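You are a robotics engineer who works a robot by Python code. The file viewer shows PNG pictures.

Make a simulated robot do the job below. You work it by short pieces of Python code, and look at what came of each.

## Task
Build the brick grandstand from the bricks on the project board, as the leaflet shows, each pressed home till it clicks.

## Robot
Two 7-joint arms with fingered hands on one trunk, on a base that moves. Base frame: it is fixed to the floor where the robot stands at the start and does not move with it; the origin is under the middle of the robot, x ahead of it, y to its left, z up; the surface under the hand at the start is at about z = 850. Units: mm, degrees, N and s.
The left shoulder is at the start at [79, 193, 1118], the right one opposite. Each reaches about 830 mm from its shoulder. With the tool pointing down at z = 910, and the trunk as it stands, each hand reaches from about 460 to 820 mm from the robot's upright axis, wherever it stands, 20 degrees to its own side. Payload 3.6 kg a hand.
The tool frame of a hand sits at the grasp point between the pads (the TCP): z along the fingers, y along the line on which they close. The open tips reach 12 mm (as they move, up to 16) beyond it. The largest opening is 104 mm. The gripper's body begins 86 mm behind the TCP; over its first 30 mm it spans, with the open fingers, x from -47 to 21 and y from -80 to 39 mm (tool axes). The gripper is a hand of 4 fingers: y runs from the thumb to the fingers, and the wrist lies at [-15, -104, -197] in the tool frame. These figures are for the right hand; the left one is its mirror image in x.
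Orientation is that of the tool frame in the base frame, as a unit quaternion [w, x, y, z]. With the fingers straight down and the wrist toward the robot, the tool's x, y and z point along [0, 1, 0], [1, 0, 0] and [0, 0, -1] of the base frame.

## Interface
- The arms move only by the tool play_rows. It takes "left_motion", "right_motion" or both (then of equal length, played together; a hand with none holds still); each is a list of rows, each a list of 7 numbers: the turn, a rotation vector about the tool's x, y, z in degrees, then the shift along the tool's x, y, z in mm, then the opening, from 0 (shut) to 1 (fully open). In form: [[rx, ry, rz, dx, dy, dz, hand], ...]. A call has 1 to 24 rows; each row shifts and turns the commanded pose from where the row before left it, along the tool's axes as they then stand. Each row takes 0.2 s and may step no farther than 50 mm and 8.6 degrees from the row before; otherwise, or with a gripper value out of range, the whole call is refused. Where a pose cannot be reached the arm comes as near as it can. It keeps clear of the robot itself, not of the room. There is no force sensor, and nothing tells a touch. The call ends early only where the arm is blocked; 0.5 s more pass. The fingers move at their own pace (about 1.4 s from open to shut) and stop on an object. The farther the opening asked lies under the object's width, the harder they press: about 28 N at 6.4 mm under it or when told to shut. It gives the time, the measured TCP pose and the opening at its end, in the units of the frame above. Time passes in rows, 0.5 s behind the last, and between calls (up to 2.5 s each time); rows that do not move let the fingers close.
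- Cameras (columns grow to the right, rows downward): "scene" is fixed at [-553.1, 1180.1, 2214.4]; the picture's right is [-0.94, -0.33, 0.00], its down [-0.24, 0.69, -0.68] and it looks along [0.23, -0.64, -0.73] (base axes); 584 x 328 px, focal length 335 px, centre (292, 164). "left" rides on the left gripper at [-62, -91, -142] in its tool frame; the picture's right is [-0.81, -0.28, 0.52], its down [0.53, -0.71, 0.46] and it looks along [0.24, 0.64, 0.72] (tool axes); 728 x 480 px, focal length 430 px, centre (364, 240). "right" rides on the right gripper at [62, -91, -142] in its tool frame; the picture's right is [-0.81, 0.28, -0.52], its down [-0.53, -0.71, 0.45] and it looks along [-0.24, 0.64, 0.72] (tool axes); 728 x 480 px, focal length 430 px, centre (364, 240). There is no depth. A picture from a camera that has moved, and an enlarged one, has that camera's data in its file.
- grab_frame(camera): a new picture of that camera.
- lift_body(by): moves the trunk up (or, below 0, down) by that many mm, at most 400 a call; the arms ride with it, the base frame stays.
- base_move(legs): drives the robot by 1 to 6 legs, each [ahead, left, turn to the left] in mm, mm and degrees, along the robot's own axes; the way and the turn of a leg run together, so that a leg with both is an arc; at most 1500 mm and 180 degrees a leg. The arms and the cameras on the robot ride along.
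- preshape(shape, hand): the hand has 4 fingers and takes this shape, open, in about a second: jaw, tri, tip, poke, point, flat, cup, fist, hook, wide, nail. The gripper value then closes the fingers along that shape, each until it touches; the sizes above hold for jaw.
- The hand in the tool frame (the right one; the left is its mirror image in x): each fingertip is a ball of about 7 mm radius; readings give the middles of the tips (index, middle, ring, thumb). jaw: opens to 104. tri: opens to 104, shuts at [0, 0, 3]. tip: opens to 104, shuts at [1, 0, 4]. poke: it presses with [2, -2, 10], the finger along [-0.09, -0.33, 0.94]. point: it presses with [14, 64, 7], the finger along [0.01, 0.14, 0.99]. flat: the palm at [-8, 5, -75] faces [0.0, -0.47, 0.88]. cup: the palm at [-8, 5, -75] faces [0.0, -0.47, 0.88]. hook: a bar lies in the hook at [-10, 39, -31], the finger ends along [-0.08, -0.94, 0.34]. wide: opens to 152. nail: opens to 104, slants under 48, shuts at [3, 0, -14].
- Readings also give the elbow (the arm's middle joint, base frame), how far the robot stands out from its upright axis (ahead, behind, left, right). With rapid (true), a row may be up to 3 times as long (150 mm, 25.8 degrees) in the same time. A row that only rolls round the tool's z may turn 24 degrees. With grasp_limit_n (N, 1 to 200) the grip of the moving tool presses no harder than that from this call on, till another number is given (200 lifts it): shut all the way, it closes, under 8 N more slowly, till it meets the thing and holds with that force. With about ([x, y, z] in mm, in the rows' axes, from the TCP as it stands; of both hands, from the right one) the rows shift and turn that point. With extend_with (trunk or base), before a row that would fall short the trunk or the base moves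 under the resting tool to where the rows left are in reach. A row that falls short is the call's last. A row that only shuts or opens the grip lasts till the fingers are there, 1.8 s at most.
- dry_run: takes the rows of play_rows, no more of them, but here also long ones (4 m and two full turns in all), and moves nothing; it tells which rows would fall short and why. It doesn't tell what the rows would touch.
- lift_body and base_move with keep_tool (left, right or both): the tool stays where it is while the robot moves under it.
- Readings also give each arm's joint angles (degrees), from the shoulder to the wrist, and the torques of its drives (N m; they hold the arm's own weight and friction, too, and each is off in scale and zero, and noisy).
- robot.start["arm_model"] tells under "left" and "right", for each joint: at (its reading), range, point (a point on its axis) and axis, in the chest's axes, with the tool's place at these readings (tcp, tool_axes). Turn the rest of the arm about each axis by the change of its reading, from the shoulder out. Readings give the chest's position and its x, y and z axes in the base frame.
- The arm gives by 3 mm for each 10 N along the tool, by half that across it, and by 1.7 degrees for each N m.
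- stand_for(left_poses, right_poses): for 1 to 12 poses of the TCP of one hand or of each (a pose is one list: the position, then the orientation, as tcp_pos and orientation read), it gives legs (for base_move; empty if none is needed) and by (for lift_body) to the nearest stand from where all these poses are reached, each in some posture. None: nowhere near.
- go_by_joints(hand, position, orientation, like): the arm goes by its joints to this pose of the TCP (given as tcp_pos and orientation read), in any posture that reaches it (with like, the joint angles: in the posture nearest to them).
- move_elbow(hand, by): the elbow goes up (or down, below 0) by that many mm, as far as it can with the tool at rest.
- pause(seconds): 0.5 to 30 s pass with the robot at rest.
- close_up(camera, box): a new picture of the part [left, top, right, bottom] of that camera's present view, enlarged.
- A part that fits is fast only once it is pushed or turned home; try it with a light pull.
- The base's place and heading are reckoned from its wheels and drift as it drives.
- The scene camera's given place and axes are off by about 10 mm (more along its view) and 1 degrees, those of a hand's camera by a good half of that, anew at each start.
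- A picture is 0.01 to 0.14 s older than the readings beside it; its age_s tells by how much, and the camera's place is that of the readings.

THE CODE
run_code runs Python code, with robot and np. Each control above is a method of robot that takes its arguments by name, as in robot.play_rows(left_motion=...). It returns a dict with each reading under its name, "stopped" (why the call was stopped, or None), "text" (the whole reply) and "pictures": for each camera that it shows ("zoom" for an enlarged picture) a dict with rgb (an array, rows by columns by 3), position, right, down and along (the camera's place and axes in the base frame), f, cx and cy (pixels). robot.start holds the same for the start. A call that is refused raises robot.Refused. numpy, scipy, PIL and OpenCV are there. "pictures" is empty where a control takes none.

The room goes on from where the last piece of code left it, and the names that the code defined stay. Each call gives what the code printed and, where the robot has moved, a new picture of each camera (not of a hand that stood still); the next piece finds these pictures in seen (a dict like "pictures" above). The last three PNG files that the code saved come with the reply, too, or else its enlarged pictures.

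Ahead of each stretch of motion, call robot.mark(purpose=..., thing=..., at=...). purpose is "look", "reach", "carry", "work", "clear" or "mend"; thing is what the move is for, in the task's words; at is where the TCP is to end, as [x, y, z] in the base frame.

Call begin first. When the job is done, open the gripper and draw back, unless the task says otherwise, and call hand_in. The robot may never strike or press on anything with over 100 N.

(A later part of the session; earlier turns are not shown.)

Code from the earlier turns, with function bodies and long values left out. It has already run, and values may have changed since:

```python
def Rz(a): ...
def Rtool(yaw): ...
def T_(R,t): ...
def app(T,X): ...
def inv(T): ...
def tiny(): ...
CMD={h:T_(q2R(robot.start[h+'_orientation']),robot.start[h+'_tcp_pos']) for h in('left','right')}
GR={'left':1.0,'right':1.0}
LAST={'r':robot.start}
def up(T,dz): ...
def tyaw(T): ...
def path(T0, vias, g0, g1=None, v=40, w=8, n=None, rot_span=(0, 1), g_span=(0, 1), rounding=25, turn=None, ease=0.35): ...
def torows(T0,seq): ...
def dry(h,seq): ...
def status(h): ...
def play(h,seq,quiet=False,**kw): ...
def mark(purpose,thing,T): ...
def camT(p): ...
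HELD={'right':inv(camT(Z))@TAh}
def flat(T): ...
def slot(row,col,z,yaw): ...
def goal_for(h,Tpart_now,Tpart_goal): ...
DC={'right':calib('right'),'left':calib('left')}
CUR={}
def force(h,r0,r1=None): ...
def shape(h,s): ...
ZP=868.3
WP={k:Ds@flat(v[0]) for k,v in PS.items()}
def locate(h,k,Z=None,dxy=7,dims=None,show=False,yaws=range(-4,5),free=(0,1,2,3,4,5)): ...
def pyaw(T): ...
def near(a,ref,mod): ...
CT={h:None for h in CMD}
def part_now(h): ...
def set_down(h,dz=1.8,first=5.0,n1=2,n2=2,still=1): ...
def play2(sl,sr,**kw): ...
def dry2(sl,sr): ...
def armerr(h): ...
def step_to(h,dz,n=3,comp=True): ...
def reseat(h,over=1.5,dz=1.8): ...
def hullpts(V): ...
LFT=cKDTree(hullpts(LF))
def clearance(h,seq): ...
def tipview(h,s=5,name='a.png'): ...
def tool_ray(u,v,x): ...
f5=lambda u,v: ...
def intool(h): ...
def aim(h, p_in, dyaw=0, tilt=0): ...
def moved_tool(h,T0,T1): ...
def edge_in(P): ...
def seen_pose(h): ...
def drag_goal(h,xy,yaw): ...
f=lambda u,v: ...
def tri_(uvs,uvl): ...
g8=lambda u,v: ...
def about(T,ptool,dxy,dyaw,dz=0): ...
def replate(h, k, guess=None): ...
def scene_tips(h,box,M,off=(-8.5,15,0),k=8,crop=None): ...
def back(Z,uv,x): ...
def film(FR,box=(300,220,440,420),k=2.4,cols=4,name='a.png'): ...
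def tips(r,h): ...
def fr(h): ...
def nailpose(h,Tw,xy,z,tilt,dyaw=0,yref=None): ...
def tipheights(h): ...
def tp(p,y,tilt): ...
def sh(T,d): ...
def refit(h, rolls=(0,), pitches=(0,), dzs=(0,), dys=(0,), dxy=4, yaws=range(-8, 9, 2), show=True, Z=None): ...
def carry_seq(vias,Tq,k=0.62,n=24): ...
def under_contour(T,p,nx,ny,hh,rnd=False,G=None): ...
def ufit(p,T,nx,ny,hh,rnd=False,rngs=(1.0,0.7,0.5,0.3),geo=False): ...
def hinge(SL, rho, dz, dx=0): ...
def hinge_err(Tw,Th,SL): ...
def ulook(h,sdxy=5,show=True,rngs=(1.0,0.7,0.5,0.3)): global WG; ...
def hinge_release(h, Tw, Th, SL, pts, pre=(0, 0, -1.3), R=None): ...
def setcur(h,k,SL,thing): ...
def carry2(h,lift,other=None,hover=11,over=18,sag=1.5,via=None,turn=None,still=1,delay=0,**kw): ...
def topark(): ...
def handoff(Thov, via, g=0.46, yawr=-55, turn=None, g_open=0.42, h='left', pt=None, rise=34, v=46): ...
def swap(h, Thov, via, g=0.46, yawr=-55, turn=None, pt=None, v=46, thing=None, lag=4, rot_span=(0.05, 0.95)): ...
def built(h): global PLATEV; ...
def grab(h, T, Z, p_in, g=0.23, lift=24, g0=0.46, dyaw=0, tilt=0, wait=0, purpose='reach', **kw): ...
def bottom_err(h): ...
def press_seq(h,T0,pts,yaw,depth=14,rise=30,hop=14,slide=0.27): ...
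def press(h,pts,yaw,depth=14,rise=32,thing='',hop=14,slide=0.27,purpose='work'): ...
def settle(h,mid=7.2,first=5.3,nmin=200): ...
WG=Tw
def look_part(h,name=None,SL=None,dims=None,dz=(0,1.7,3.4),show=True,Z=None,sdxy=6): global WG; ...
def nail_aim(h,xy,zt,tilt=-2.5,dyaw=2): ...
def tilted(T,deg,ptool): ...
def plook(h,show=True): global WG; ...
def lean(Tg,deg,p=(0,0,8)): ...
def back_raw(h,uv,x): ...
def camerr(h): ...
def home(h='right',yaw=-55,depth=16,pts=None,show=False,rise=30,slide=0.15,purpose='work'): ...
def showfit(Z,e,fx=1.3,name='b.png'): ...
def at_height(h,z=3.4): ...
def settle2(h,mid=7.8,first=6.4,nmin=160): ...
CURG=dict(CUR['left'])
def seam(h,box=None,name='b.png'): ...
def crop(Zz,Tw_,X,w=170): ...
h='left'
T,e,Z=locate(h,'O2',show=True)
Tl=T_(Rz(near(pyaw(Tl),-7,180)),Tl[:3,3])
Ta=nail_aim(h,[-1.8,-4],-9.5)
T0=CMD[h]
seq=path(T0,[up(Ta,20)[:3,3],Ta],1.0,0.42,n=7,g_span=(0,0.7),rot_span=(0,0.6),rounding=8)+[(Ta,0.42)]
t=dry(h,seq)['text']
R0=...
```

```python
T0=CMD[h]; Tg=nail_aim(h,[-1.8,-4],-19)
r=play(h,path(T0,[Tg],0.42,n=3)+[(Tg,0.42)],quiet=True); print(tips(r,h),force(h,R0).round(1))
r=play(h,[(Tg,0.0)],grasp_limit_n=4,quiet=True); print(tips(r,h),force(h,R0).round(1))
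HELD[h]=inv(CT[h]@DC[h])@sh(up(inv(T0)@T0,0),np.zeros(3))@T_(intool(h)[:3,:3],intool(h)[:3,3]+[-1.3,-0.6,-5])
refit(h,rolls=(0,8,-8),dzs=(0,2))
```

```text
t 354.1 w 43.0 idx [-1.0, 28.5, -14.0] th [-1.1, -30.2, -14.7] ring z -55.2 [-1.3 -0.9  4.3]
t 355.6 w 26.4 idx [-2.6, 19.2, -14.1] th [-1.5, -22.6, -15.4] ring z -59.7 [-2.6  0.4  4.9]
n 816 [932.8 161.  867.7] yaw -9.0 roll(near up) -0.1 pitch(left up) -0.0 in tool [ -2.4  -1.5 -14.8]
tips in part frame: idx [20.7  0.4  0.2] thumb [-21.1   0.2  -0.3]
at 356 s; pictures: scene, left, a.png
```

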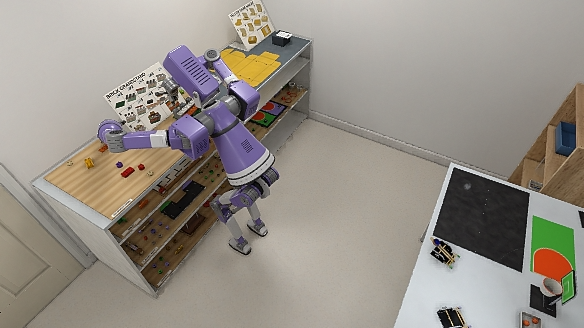

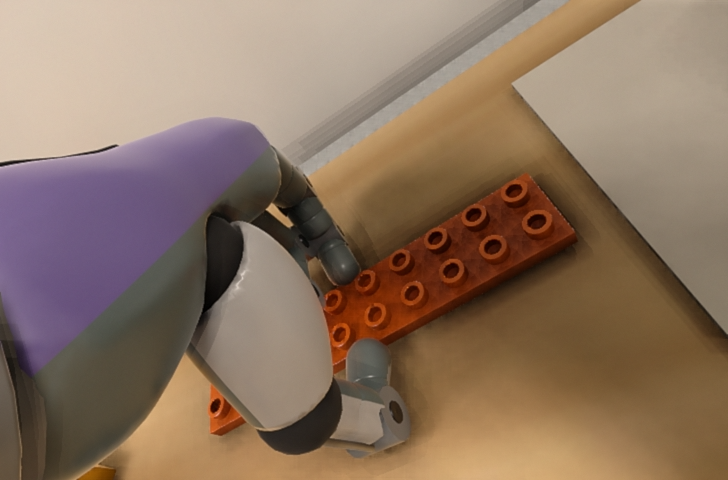

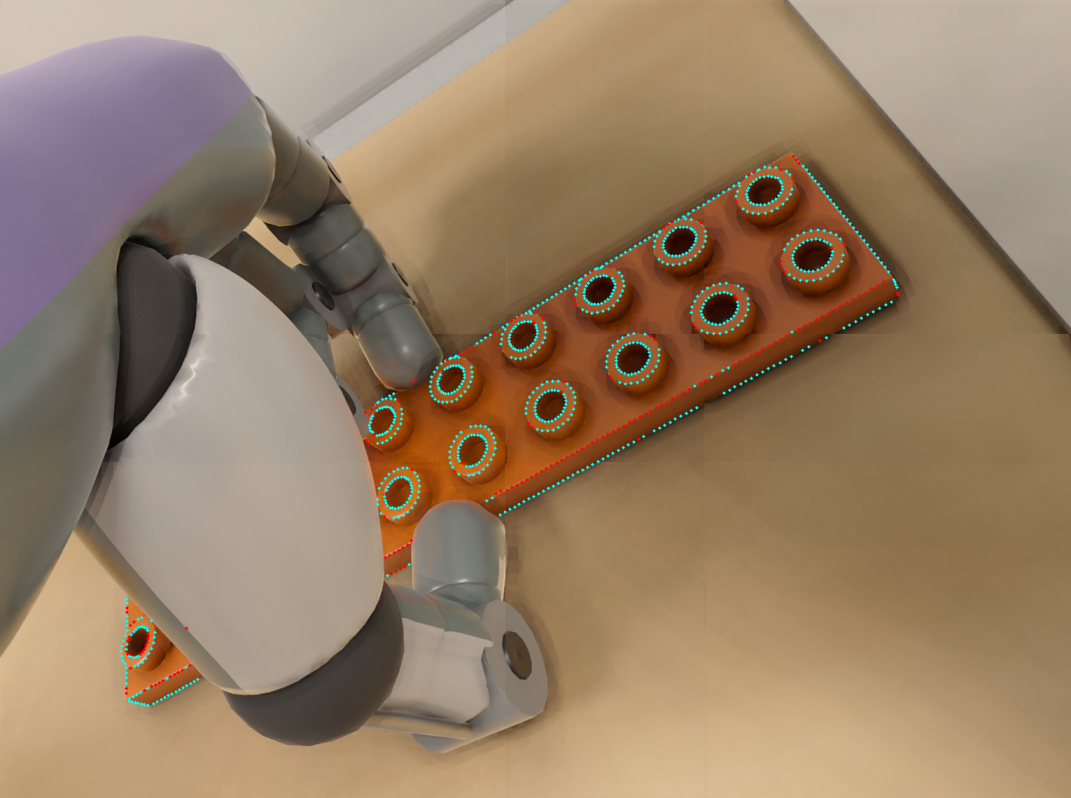

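```python
status(h); T1=up(tilted(CMD[h],-1.5,[0,-22,-5]),-4.5)
r=play(h,[(T1,0.0),(T1,0.0)],grasp_limit_n=6); print(tips(r,h),force(h,R0).round(1))
refit(h,rolls=(0,8,-8),dzs=(0,2))
```

```text
t 355.6 left tcp [931.3 166.8 852.1] yaw -7.2 | meas-cmd [-3.6  1.1  4. ] rot [-0.1 -0.2 -0.6] | w 26.4 stopped None
t 356.4 left tcp [931.7 167.1 852.1] yaw -7.2 | meas-cmd [-3.3  1.4  7.9] rot [-0.2  0.3 -0.6] | w 26.4 stopped None
t 356.4 w 26.4 idx [-1.9, 19.7, -13.6] th [-2.4, -21.5, -15.4] ring z -64.7 [-5.5  1.5 11.4]
n 796 [932.2 163.7 868.1] yaw -8.2 roll(near up) 0.0 pitch(left up) -0.1 in tool [ -2.4  -0.5 -14.8]
tips in part frame: idx [20.2  0.9  0.1] thumb [-21.   -0.4  -0.8]
at 356 s; pictures: scene, a.png
```

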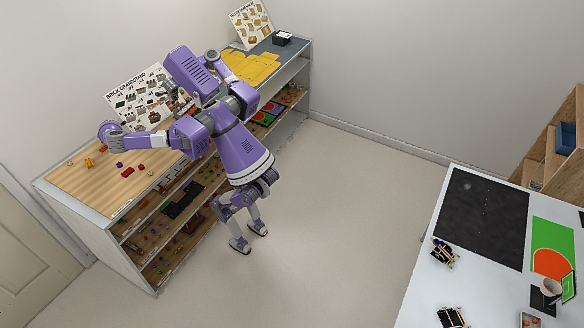

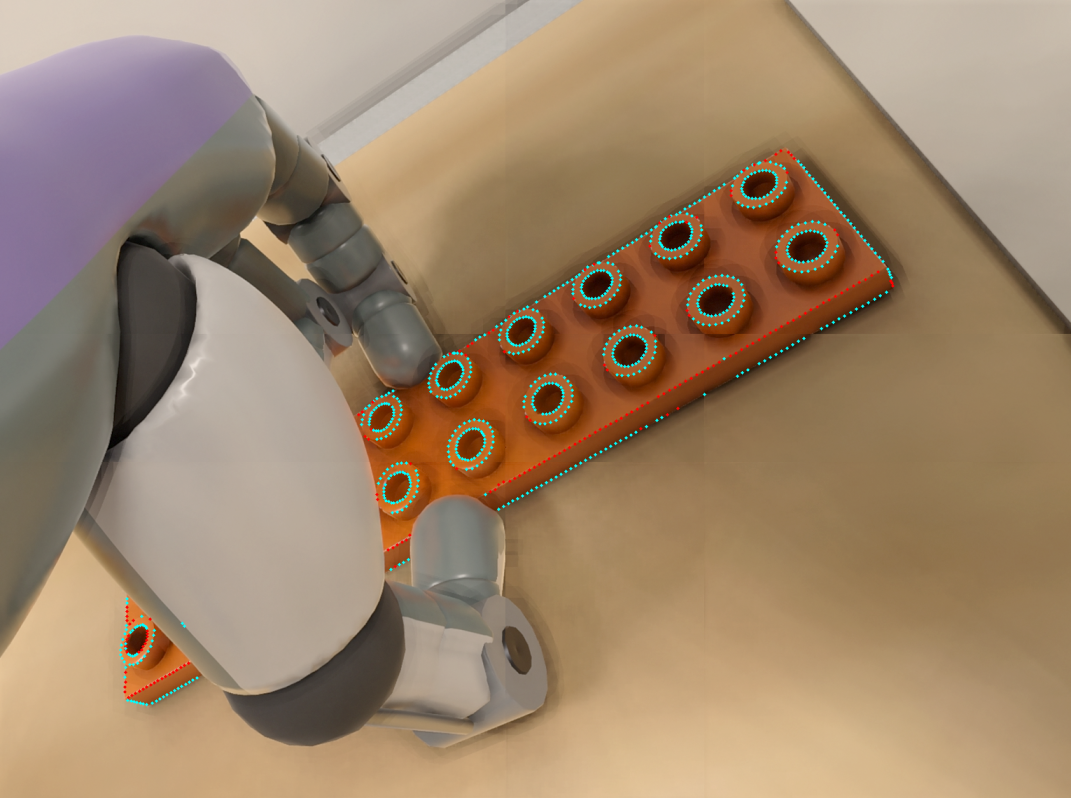

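```python
T0=CMD[h]; mark('carry','orange 2x10 plate',up(T0,30))
r=play(h,[(up(T0,z),0.0) for z in (5,10,16,23,30)]); print(tips(r,h))
refit(h,rolls=(0,10,-10),pitches=(0,6,-6))
```

```text
t 357.9 left tcp [933.5 166.  877.4] yaw -6.6 | meas-cmd [-1.5  0.3  3.2] rot [ 0.1 -0.1  0.1] | w 25.8 stopped None
t 357.9 w 25.8 idx [-1.9, 19.7, -13.6] th [-2.0, -23.4, -13.9] ring z -66.8
n 806 [932.9 161.5 892.2] yaw -7.2 roll(near up) -1.9 pitch(left up) 5.5 in tool [ -3.2  -1.2 -13.5]
tips in part frame: idx [20.8  1.6  0.7] thumb [-22.2   1.   -0.5]
at 358 s; pictures: scene, left, a.png
```

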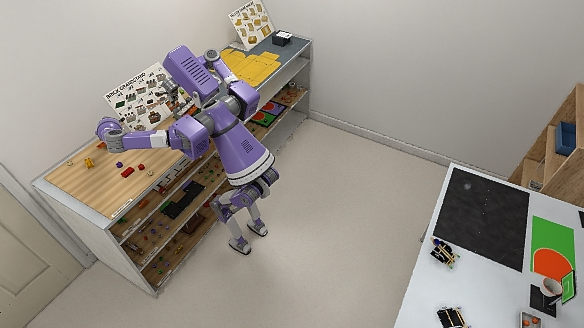

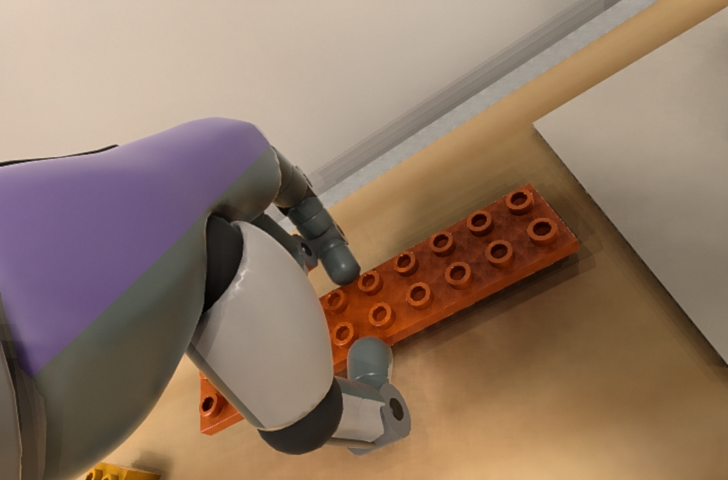

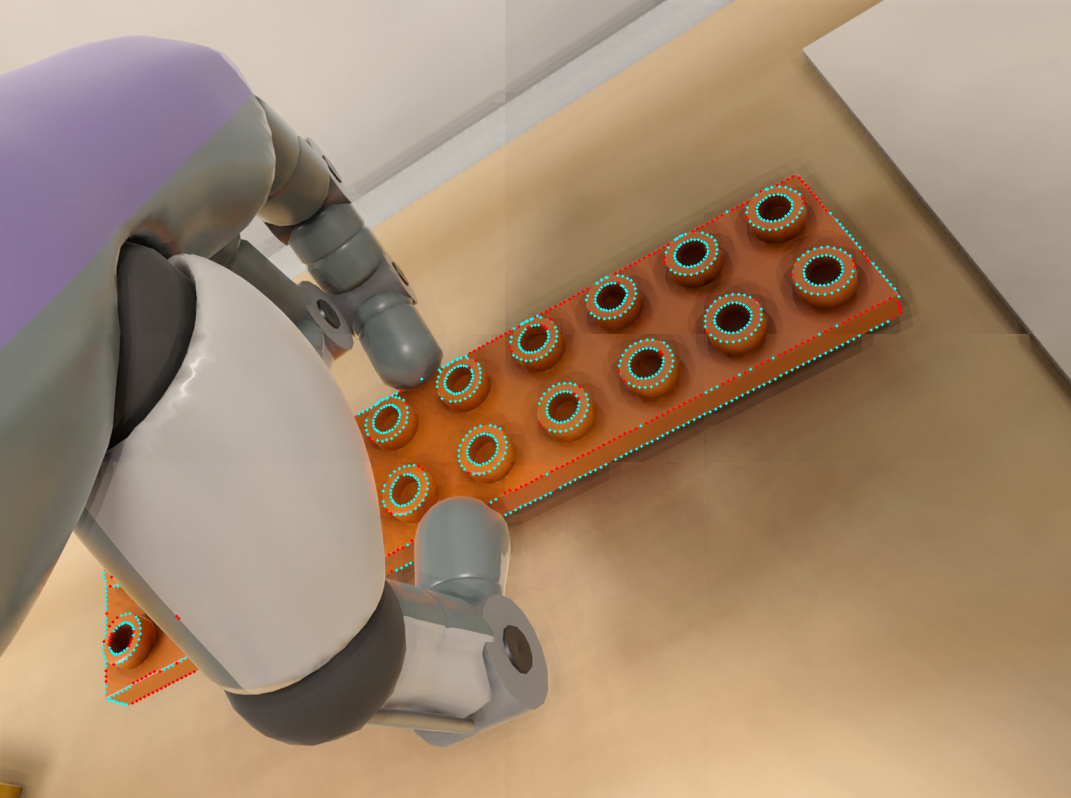

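```python
c=CUR[h]; Tn=part_now(h); W=flat(WG); W[2,3]=ZP
Tp=goal_for(h,Tn,W@c['SL']); Tv=up(Tp,15); zc=Tv[2,3]+18
print(Tp[:3,3].round(1),tyaw(Tp),zc)
vias=[[915,180,905],[790,190,zc],[700,40,zc],np.r_[Tv[:2,3]+[0,20],zc],Tv]
seq=path(CMD[h],vias,0.0,v=38,rounding=60,rot_span=(0.1,0.8))
seq=seq[:-1]+path(seq[-2][0],[Tv],0.0,n=2)+[seq[-1]]
def partclear(h,seq):
    c=CUR[h]; I=intool(h); P=np.array([[a*c['nx']*8,b*c['ny']*8,z] for a in(-1,1) for b in np.linspace(-1,1,9) for z in(4,-c['h'])]); out=[]
    for (Ta,_),(Tb,_) in zip(seq[:-1],seq[1:]):
        out.append(min(LFT.query((1-s)*app(Ta@I,P)+s*app(Tb@I,P))[0].min() for s in (0,.33,.66,1)))
    return np.round(out)
print(len(seq),clearance(h,seq),partclear(h,seq)); sr=topark(); print(len(sr),dry2(seq,sr)[:200])
```

```text
[ 677.6 -228.4  918.6] -5.90507442574511 951.6383076319497
21 leaflet 45 wall 67 [ 21.  25.  25.  25.  38.  62.  76.  86.  95. 101.  99.  95.  91.  88.
  84.  81.  75.  72.  69.  69.]
10 every row is in reach
left fingertips at the last pose, as now bent (base frame): [[694.0, -230.0, 950.0], [673.0, -213.0, 994.0], [672.0, -195.0, 999.0], [652.0, -226.0, 949.0]]
right fingertips at t
at 358 s; pictures: scene
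```

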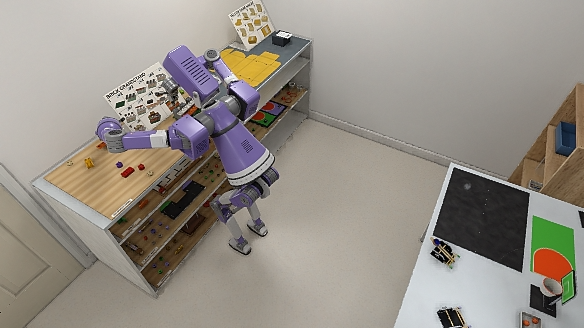

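```python
mark('carry','orange 2x10 plate',Tp); r=play2(seq,sr); print(tips(r,h)); Tw,Th=plook(h)
```

```text
t 362.2 left tcp [ 674.7 -227.9  935.1] yaw -6.2 | meas-cmd [-2.9  0.5  1.5] rot [ 0.   0.  -0.3] | w 25.9 stopped None
t 362.2 right tcp [ 591.9 -410.1  962.6] yaw -54.6 | meas-cmd [ 1.9 -0.1  2.6] rot [-0.1  0.1  0.4] | w 0.0 stopped None
t 362.2 w 25.9 idx [-1.9, 19.7, -13.6] th [-1.9, -21.7, -15.4] ring z -66.8
n 892 [ 675.4 -230.8  948.4] yaw -7.1 roll(near up) 1.5 pitch(left up) 4.9 in tool [ -3.7  -0.5 -13. ]
tips in part frame: idx [20.1  2.3  1.4] thumb [-21.3   1.8   0.8]
plate pos [ 645.86 -228.93  867.26] yaw -6.56 tilt(x,y) [-0.16  0.03] 21 0.08 | slip d [ 0.68 -0.48 -0.38] rot [ 5.01  1.39 -0.15]
   ERR d [-2.16  1.46 17.1 ] rot [ 4.94  1.62 -0.59] bottom [-2.44  2.36 17.15]
at 362 s; pictures: scene, right, left, _.png, a.png
```

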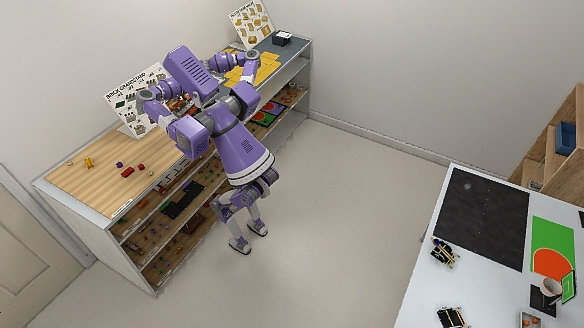

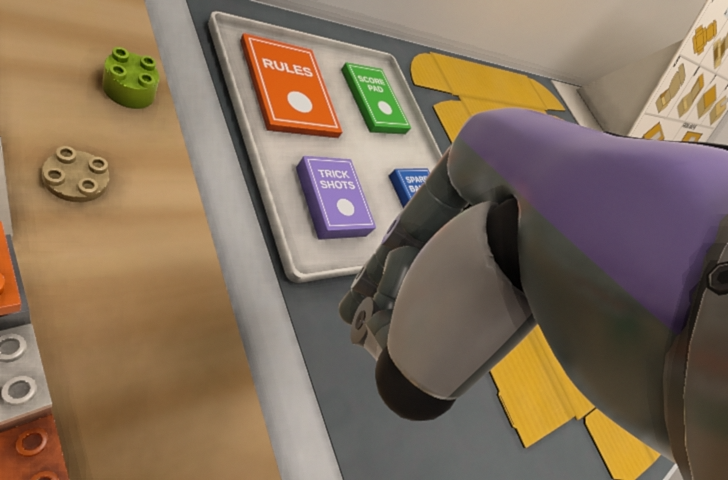

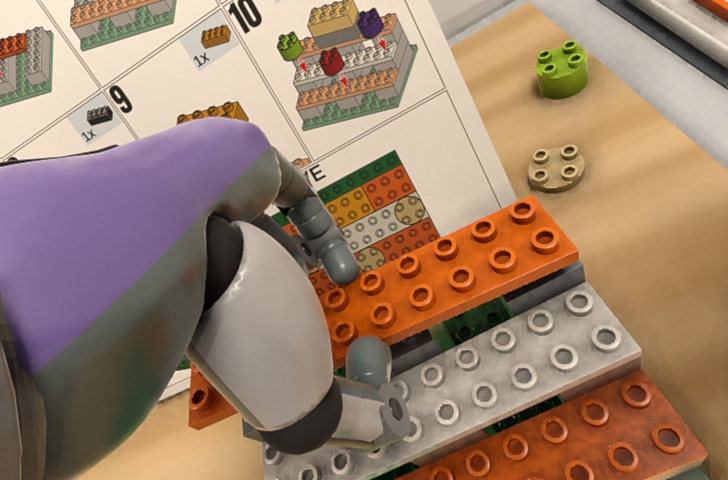

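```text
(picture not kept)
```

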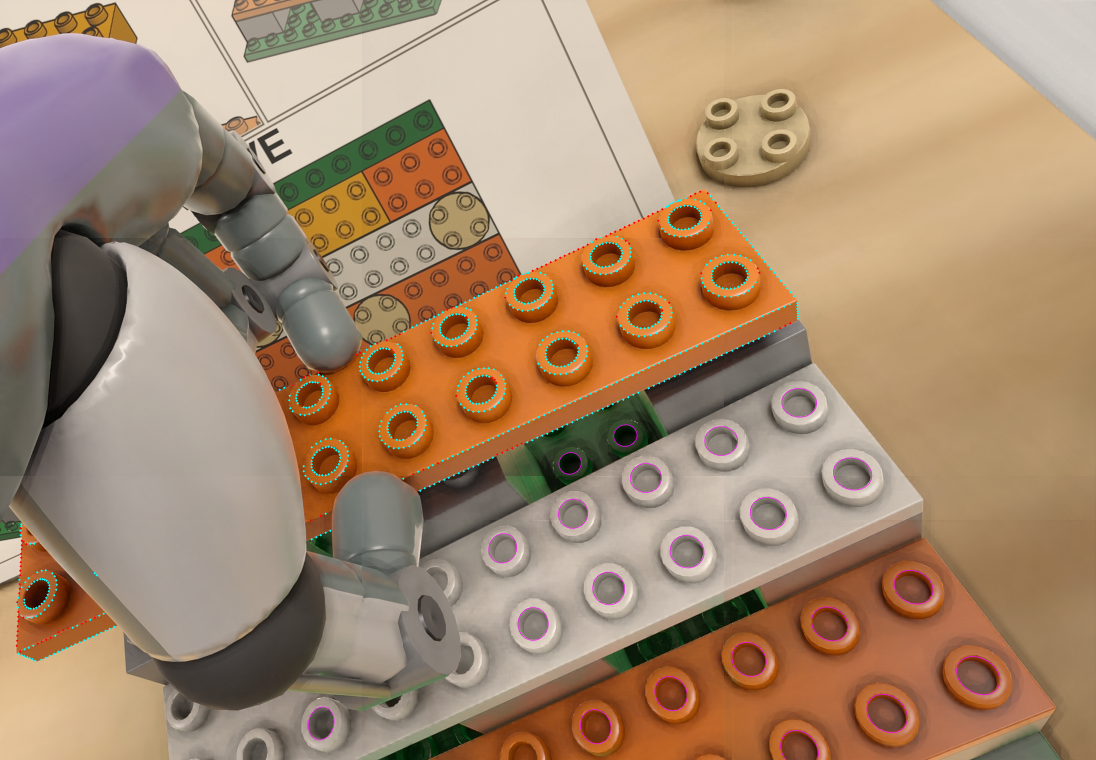

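```python
step_to(h,7.3,comp=False); Tw,Th=plook(h)
```

```text
arm err [-1.9  0.2  1.5] k 0
t 363.2 left tcp [ 677.5 -230.3  926.1] yaw -5.4 | meas-cmd [-2.4  1.1  2.4] rot [ 0.2  0.  -0.3] | w 25.9 stopped None
n 893 [ 677.6 -231.7  940.5] yaw -6.5 roll(near up) -0.2 pitch(left up) 0.7 in tool [ -3.8  -0.5 -12.9]
tips in part frame: idx [20.1  2.3  1.5] thumb [-21.3   1.9   0.8]
plate pos [ 645.49 -228.7   868.37] yaw -6.47 tilt(x,y) [-0.21 -0.04] 19 0.12 | slip d [ 0.01 -0.07 -0.07] rot [0.5  0.07 0.04]
   ERR d [0.49 0.77 8.06] rot [ 0.64  0.01 -0.08] bottom [0.49 0.88 8.06]
at 363 s; pictures: scene, left, _.png, a.png
```

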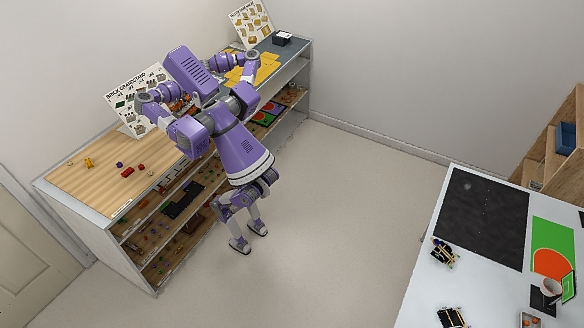

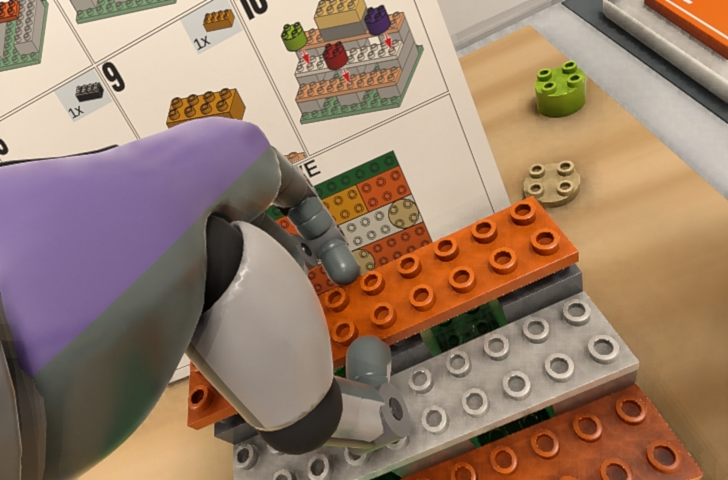

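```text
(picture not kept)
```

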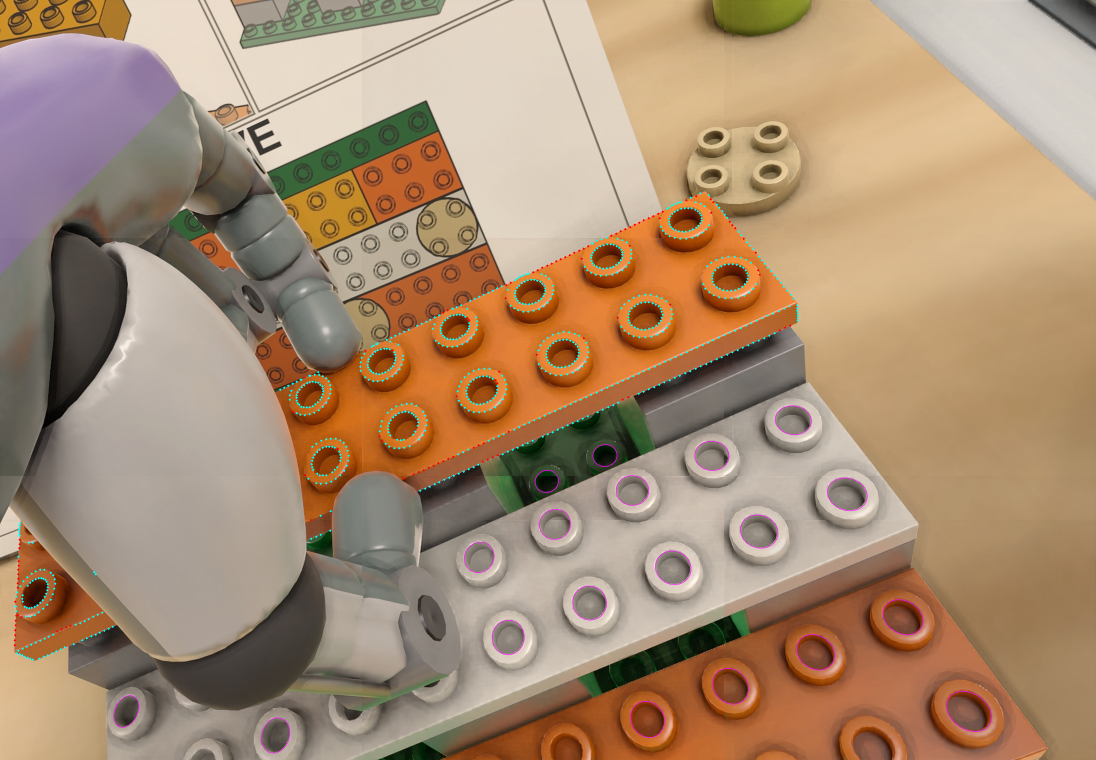

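```python
set_down(h,dz=2.4,first=5.0,n1=2,n2=1,still=1); Tw,Th=plook(h)
```

```text
t 364.1 left tcp [ 676.2 -231.4  922.3] yaw -5.5 | meas-cmd [-3.1  0.9  4.2] rot [-0.1  0.2 -0.5] | w 25.9 stopped None
n 906 [ 677.2 -233.7  936.6] yaw -6.4 roll(near up) 0.2 pitch(left up) 0.0 in tool [ -3.8  -0.4 -13.1]
tips in part frame: idx [20.   2.3  1.4] thumb [-21.4   1.9   0.6]
plate pos [ 645.86 -229.32  868.61] yaw -6.49 tilt(x,y) [-0.15 -0.02] 20 0.11 | slip d [ 0.09 -0.01  0.17] rot [0.25 0.18 0.02]
   ERR d [-0.16 -0.77  3.9 ] rot [0.01 0.34 0.08] bottom [-0.22 -0.77  3.9 ]
at 364 s; pictures: scene, left, _.png, a.png
```

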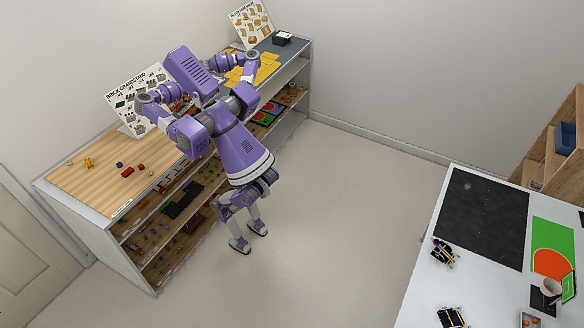

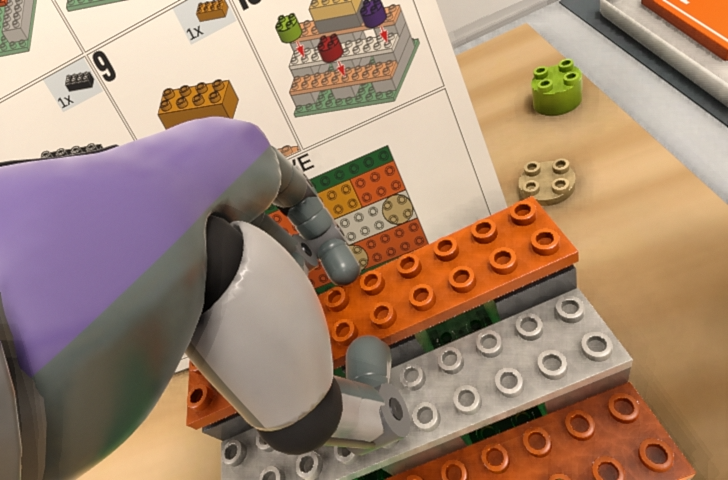

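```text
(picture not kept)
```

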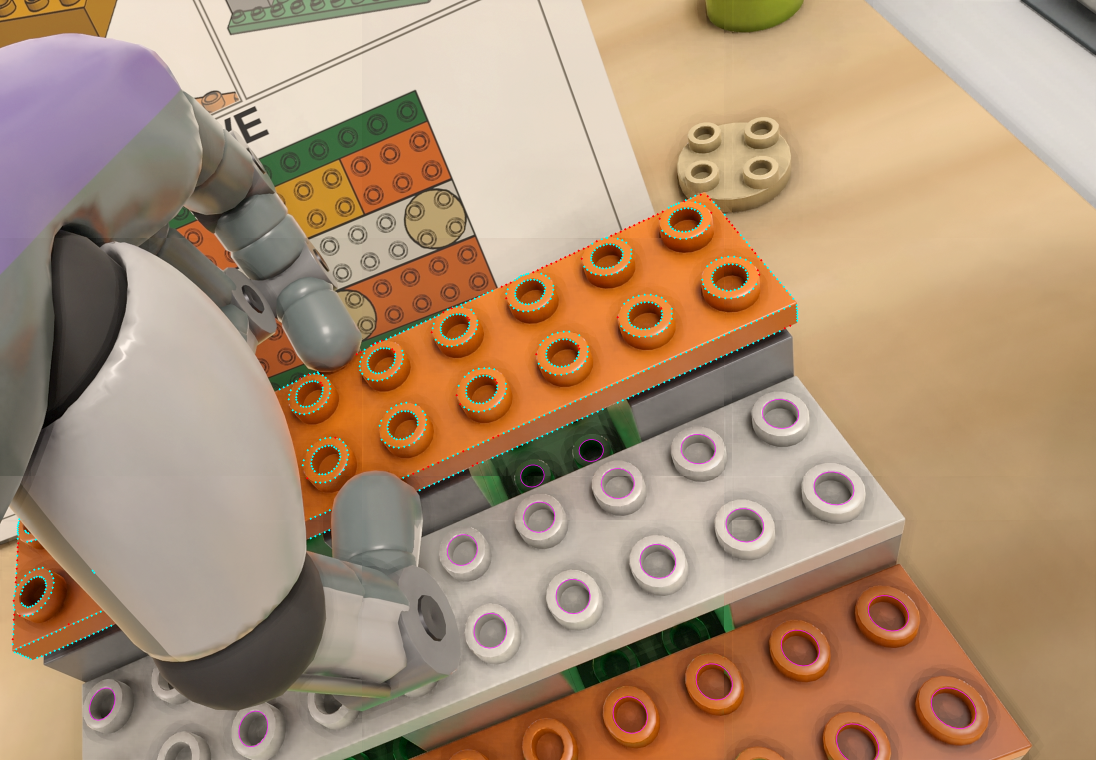

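```python
d=flat(WG)[:3,:3]@np.array([0.2,1.0,0]); T1=sh(CMD[h],d); mark('work','orange 2x10 plate',T1)
r=play(h,[(up(T1,0.6),0.0),(up(T1,-0.4),0.0)]); Tw,Th=plook(h)
```

```text
t 364.9 left tcp [ 677.  -231.4  920.8] yaw -5.4 | meas-cmd [-2.6 -0.1  3.1] rot [ 0.   0.2 -0.4] | w 26.2 stopped None
n 902 [ 675.3 -233.8  935.2] yaw -6.8 roll(near up) 0.4 pitch(left up) 0.1 in tool [ -3.4  -0.5 -13.4]
tips in part frame: idx [20.1  2.   1.2] thumb [-21.7   2.    0.1]
plate pos [ 643.4  -229.99  867.72] yaw -6.76 tilt(x,y) [-0.17 -0.05] 19 0.13 | slip d [-0.08  0.46  0.24] rot [-0.06  0.15 -0.39]
   ERR d [0.32 0.08 3.34] rot [-0.01  0.52 -0.04] bottom [0.22 0.08 3.34]
at 365 s; pictures: scene, _.png, a.png
```

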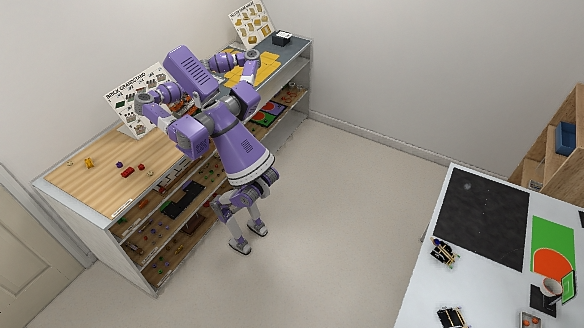

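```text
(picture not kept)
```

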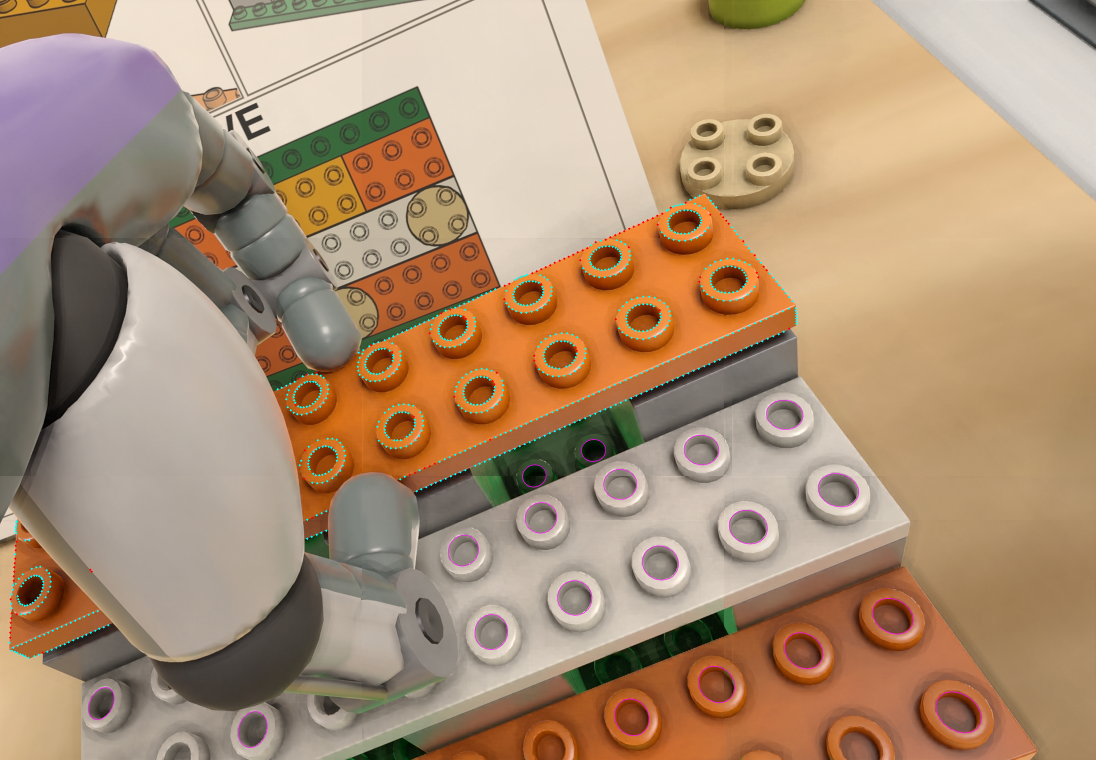

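```python
for k in ['K','Y','Gr','Rr','Pr','T1','T2','T3']: print(k,WP[k][:3,3].round(1),round(pyaw(WP[k]),1))
```

```text
K [ 445.1 -302.8  881.1] 15.5
Y [934.2 341.4 881.1] 54.5
Gr [ 803.9 -409.3  879.7] -25.8
Rr [640.2 273.  878.6] -13.7
Pr [765.  300.1 881.1] -3.9
T1 [569.3 297.5 867.9] -2.3
T2 [ 741.2 -355.9  868.1] 52.6
T3 [1040.2  373.2  868.3] 48.9
at 365 s; pictures: none, as the robot has not moved
```

```python
def reach(h,p,yaw,turn=None):
    T0=CMD[h]; Tg=T_(Rtool(yaw),np.array(p,float)); Ta=up(Tg,60)
    seq=path(T0,[up(T0,25)[:3,3],Ta],GR[h],n=10,turn=turn)+[(Tg,GR[h])]
    t=robot.dry_run(**{h+'_motion':torows(T0,seq)})['text']; return t.startswith('every'),t
def scan(h,k,yaws,z=868):
    p=WP[k][:3,3].copy(); p[2]=z
    print(h,k,[(y,reach(h,p,y,turn=y-tyaw(CMD[h]))[0]) for y in yaws])
scan('right','K',[15.5,-164.5]); scan('left','K',[15.5,-164.5])
scan('left','Y',[54.5,-125.5]); scan('right','Y',[54.5])
scan('right','Gr',[-116,-26,64]); scan('left','Gr',[-116,-26])
scan('left','Rr',[-104,-14,76]); scan('right','Rr',[-14,76])
scan('left','Pr',[-94,-4,86]); scan('left','T1',[-92,-47,-2,43]); scan('right','T2',[-127,-82,-37,8,53]); scan('left','T2',[-127,-82,-37,8]); scan('left','T3',[-41,4,49,94],z=850)
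print(reach('left',[445,-303,868],15.5)[1][:700]); print(reach('right',[445,-303,868],15.5)[1][:700])
```

```text
right K [(15.5, False), (-164.5, False)]
left K [(15.5, False), (-164.5, False)]
left Y [(54.5, True), (-125.5, False)]
right Y [(54.5, False)]
right Gr [(-116, False), (-26, True), (64, False)]
left Gr [(-116, False), (-26, False)]
left Rr [(-104, True), (-14, False), (76, True)]
right Rr [(-14, False), (76, False)]
left Pr [(-94, True), (-4, True), (86, True)]
left T1 [(-92, True), (-47, False), (-2, False), (43, False)]
right T2 [(-127, False), (-82, True), (-37, True), (8, True), (53, False)]
left T2 [(-127, False), (-82, False), (-37, True), (8, False)]
left T3 [(-41, False), (4, False), (49, False), (94, False)]
left hand would fall short: row 7, 8, 9, 10, 11 (row 7: the arm would meet the robot's body; short by 20.0 mm and 1.0 degrees; no clear posture reaches the last pose from here; it does with the base -71.0 mm ahead and -71.0 to the left; it does with the tool turned by [-8.0, 29.0, 0.0] degrees about the base axes; with extend_with the robot looks for a place from which the rows are in reach)
left fingertips at the last pose, as now bent (base frame): [[462.0, -298.0, 883.0], [438.0, -293.0, 929.0], [431.0, -277.0, 936.0], [421.0, -308.0, 885.0]]
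right hand would fall short: row 8, 9, 10, 11 (row 8: joint 4 at its end (1 is at the shoulder); short by 23.0 mm and 7.0 degrees; the last pose is in reach with the trunk moved by 50.0 mm; with extend_with the robot looks for a place from which the rows are in reach)
right fingertips at the last pose, as now bent (base frame): [[446.0, -301.0, 867.0], [444.0, -313.0, 917.0], [445.0, -329.0, 925.0], [441.0, -298.0, 911.0]]
at 365 s; pictures: scene
```

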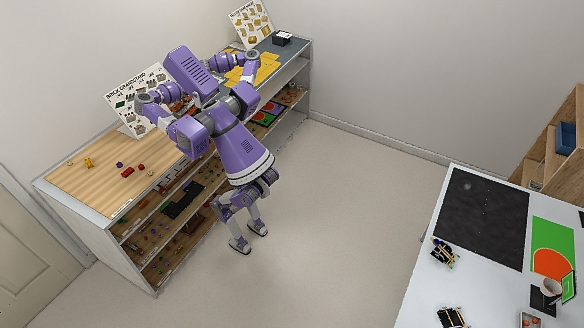

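```python
def why(h,k,y,z=868):
    p=WP[k][:3,3].copy(); p[2]=z; print(h,k,y,reach(h,p,y,turn=y-tyaw(CMD[h]))[1].split('\n')[0][:420]); 
why('right','K',-164.5); why('left','T3',4,850); why('left','T3',49,850); why('left','T1',-2,850); why('left','T1',43,850); why('left','Rr',-14); why('right','Gr',-116)
print(LAST['r']['text'][:1500]); tiny()
```

```text
right K -164.5 right hand would fall short: row 6, 7, 8, 9, 10, 11 (row 6: the arm would meet the other arm; short by 12.0 mm and 5.0 degrees; the last pose is in reach with the trunk moved by 50.0 mm; with extend_with the robot looks for a place from which the rows are in reach)
left T3 4 left hand would fall short: row 9, 10, 11 (row 9: the arm is stretched; short by 5.0 mm and 0.0 degrees; no clear posture reaches the last pose from here; it does with the base 100.0 mm ahead and 0.0 to the left; with extend_with the robot looks for a place from which the rows are in reach)
left T3 49 left hand would fall short: row 9, 10, 11 (row 9: the arm is stretched; short by 8.0 mm and 1.0 degrees; no clear posture reaches the last pose from here; it does with the base 100.0 mm ahead and 0.0 to the left; with extend_with the robot looks for a place from which the rows are in reach)
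left T1 -2 left hand would fall short: row 5, 6, 7, 8, 9, 10, 11 (row 5: joint 4 at its end (1 is at the shoulder); short by 28.0 mm and 0.0 degrees; the last pose is in reach with the trunk moved by 100.0 mm; with extend_with the robot looks for a place from which the rows are in reach)
left T1 43 left hand would fall short: row 6, 7, 8, 9, 10, 11 (row 6: joint 4 at its end (1 is at the shoulder); short by 60.0 mm and 4.0 degrees; the last pose is in reach with the trunk moved by 100.0 mm; with extend_with the robot looks for a place from which the rows are in reach)
left Rr -14 left hand would fall short: row 6, 7, 8, 9, 10, 11 (row 6: joint 4 at its end (1 is at the shoulder); short by 21.0 mm and 0.0 degrees; another posture of the arm reaches the last pose; with extend_with the robot looks for a place from which the rows are in reach)
right Gr -116 right hand would fall short: row 9, 10, 11 (row 9: the arm is stretched; short by 14.0 mm and 5.0 degrees; no clear posture reaches the last pose from here; it does with the base 100.0 mm ahead and 0.0 to the left; it does with the tool turned by [10.0, -28.0, 0.0] degrees about the base axes; with extend_with the robot looks for a place from which the rows are in reach)
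time: 364.9
left_tcp_pos: [677.0, -231.4, 920.8]
left_orientation: [0.086, 0.738, 0.668, -0.051]
left_grip_width: 26.2
left_shape: nail
left_fingertips: [[-1.9, 19.7, -13.6], [8.7, -2.7, -59.2], [26.2, -3.8, -66.8], [-1.2, -22.0, -15.4]]
left_joint angles: [133.2, 4.7, -104.9, 97.0, 57.4, -78.0, 115.8]
left_joint torques: [12.91, 0.31, 4.73, -1.04, -0.11, -0.11, -0.09]
left_elbow: [623.3, 108.5, 1174.2]
right_tcp_pos: [591.6, -409.9, 962.7]
right_orientation: [0.001, 0.953, 0.304, -0.001]
right_grip_width: 0.0
right_shape: poke
right_fingertips: [[2.3, 1.2, 3.2], [-9.0, -4.0, -47.0], [-23.8, -6.1, -54.9], [5.7, -3.1, -41.6]]
right_joint angles: [148.4, 65.4, -114.1, 119.2, -117.3, 85.2, -88.8]
right_joint torques: [11.13, -5.22, 5.35, -2.49, -0.84, -0.02, -0.18]
right_elbow: [267.1, -466.8, 1179.0]
left joints allow a turn about the tool's z of: [70.0, -30.0]
trunk travel left (down, up): [-351.0, 185.0]
robot x, y, heading: [198.4, 44.4, -17.9]
stands out: [601.0, 273.0, 260.0, 537.0]
chest position: [252.8, 26.4, 1129.1]
chest axes: [[0.8116, -0.2606, -0.5229], [0.3057, 0.9521, 0.0], [0.4979, -0.1598, 0.8524]]
at 365 s; pictures: scene, _.png
```

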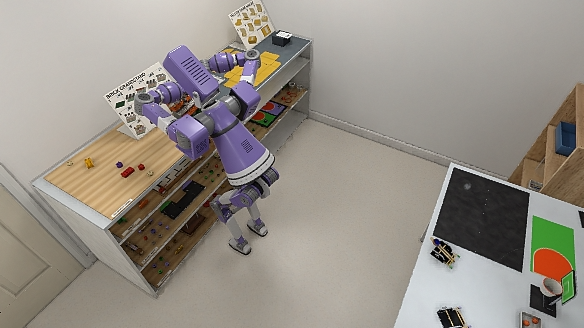

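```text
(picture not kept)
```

```python
h='left'; T0=CMD[h]; mark('clear','orange 2x10 plate',up(T0,28))
r=play(h,[(T0,0.42)]+path(T0,[up(T0,28)],0.42,v=16),grasp_limit_n=200,quiet=True); print(tips(r,h))
R=Rtool(54.5); Thov=T_(R,np.array([934.2,341.4,915.0])-R@np.array([6,0,0.]))
r=swap('left',Thov,[[690,20,965],[850,260,950]],g=0.42,thing='yellow 2x4 brick',lag=5,yawr=-50)
if r is not None: Tw,T=look_part('right',show=True)
```

```text
t 366.7 w 44.4 idx [-0.8, 29.0, -14.2] th [-0.7, -30.4, -16.1] ring z -55.0
17 17 leaflet 52 wall 96 | leaflet 76 wall 249
t 370.6 left tcp [937.8 335.7 915.2] yaw 54.1 | meas-cmd [-1.3 -2.2  0.2] rot [-0.  -0.  -0.4] | w 44.4 stopped None
t 370.6 right tcp [ 669.7 -230.7  971.2] yaw -50.2 | meas-cmd [-1.4  1.3  2.6] rot [-0.2  0.3 -0.2] | w 0.0 stopped None
plate pos [ 643.91 -226.17  868.15] yaw -6.82 tilt(x,y) [-0.12  0.06] 23 0.1 | part n 913  ERR d [0.16 0.15 3.79] rot [ 0.28  1.14 -0.03]
at 371 s; pictures: scene, right, left, a.png
```

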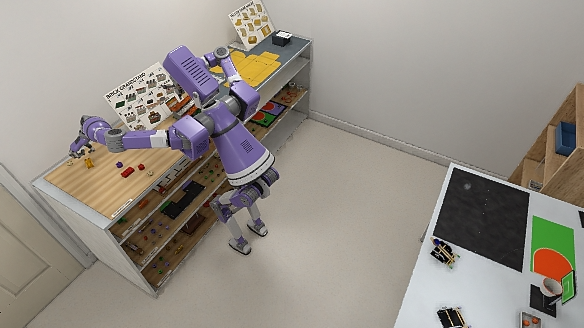

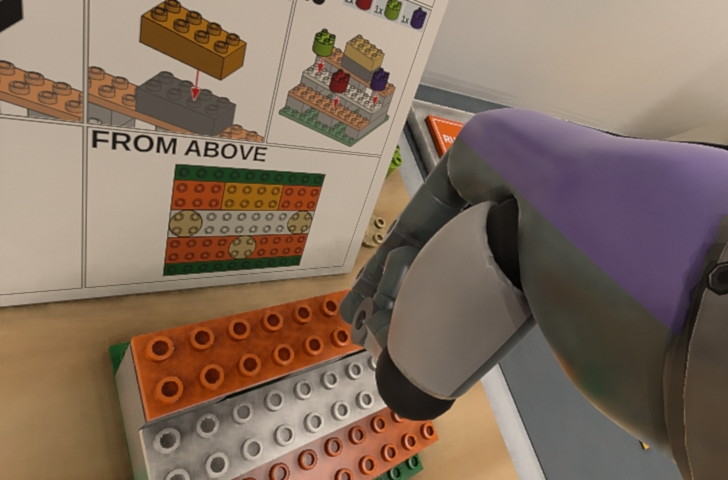

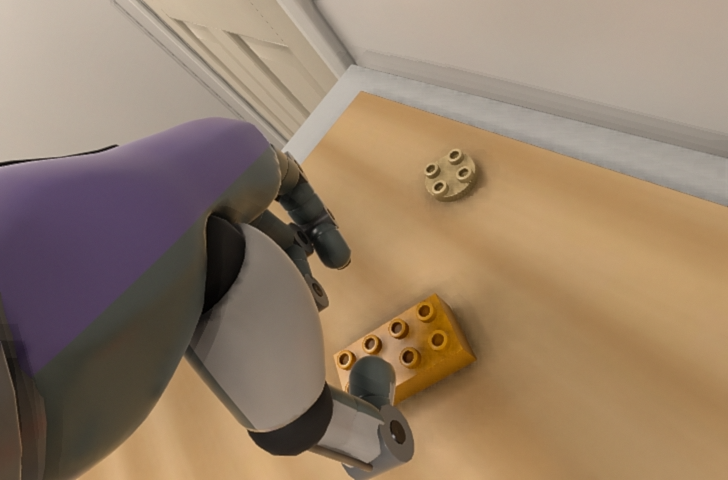

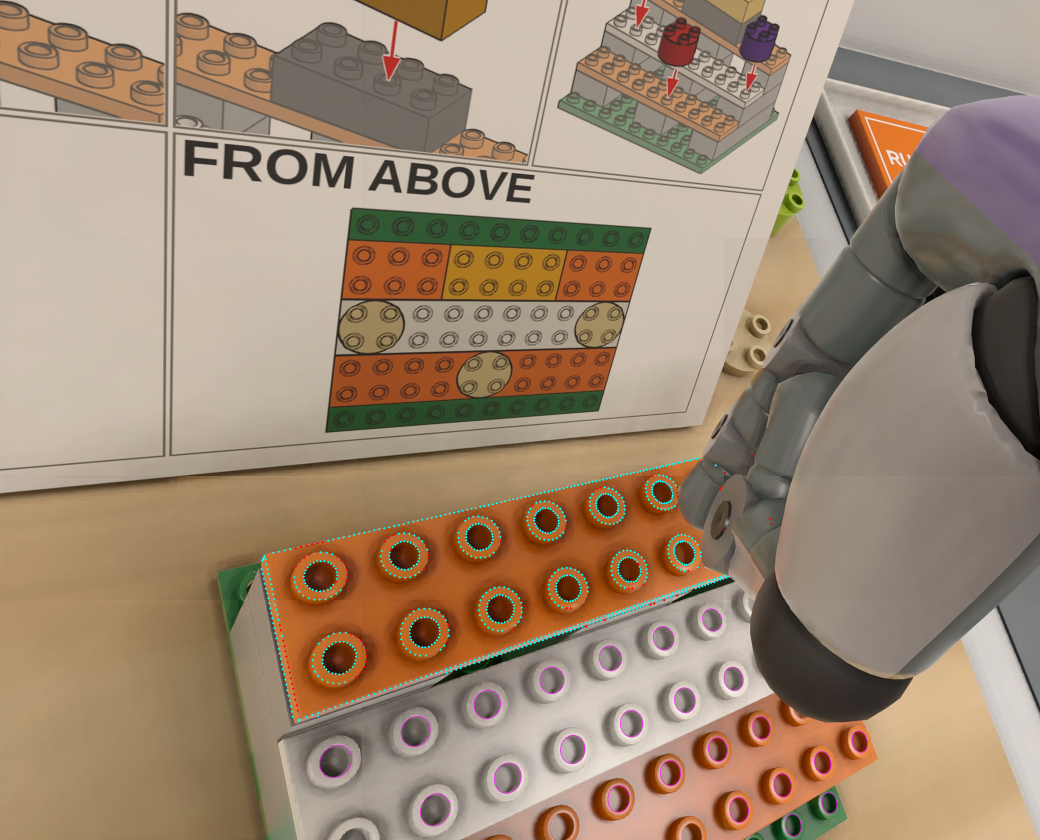

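```python
ok=home('right',yaw=-50,depth=17,slide=0.1,show=True)
```

```text
t 372.8 right tcp [ 676.5 -235.1  940.7] yaw -50.4 | meas-cmd [ 2.8 -4.1 20.6] rot [-0.  -1.2 -0.4] | w 0.0 stopped None
F [ 0.6 -8.2 31. ] [3.5, -3.3, -0.2]
plate pos [ 642.78 -225.47  868.02] yaw -6.77 tilt(x,y) [-0.02  0.08] 22 0.1 | part n 820  ERR d [1.07 0.2  2.01] rot [ 0.05  6.79 -0.04]
NOT seated
at 374 s; pictures: scene, right, a.png
```

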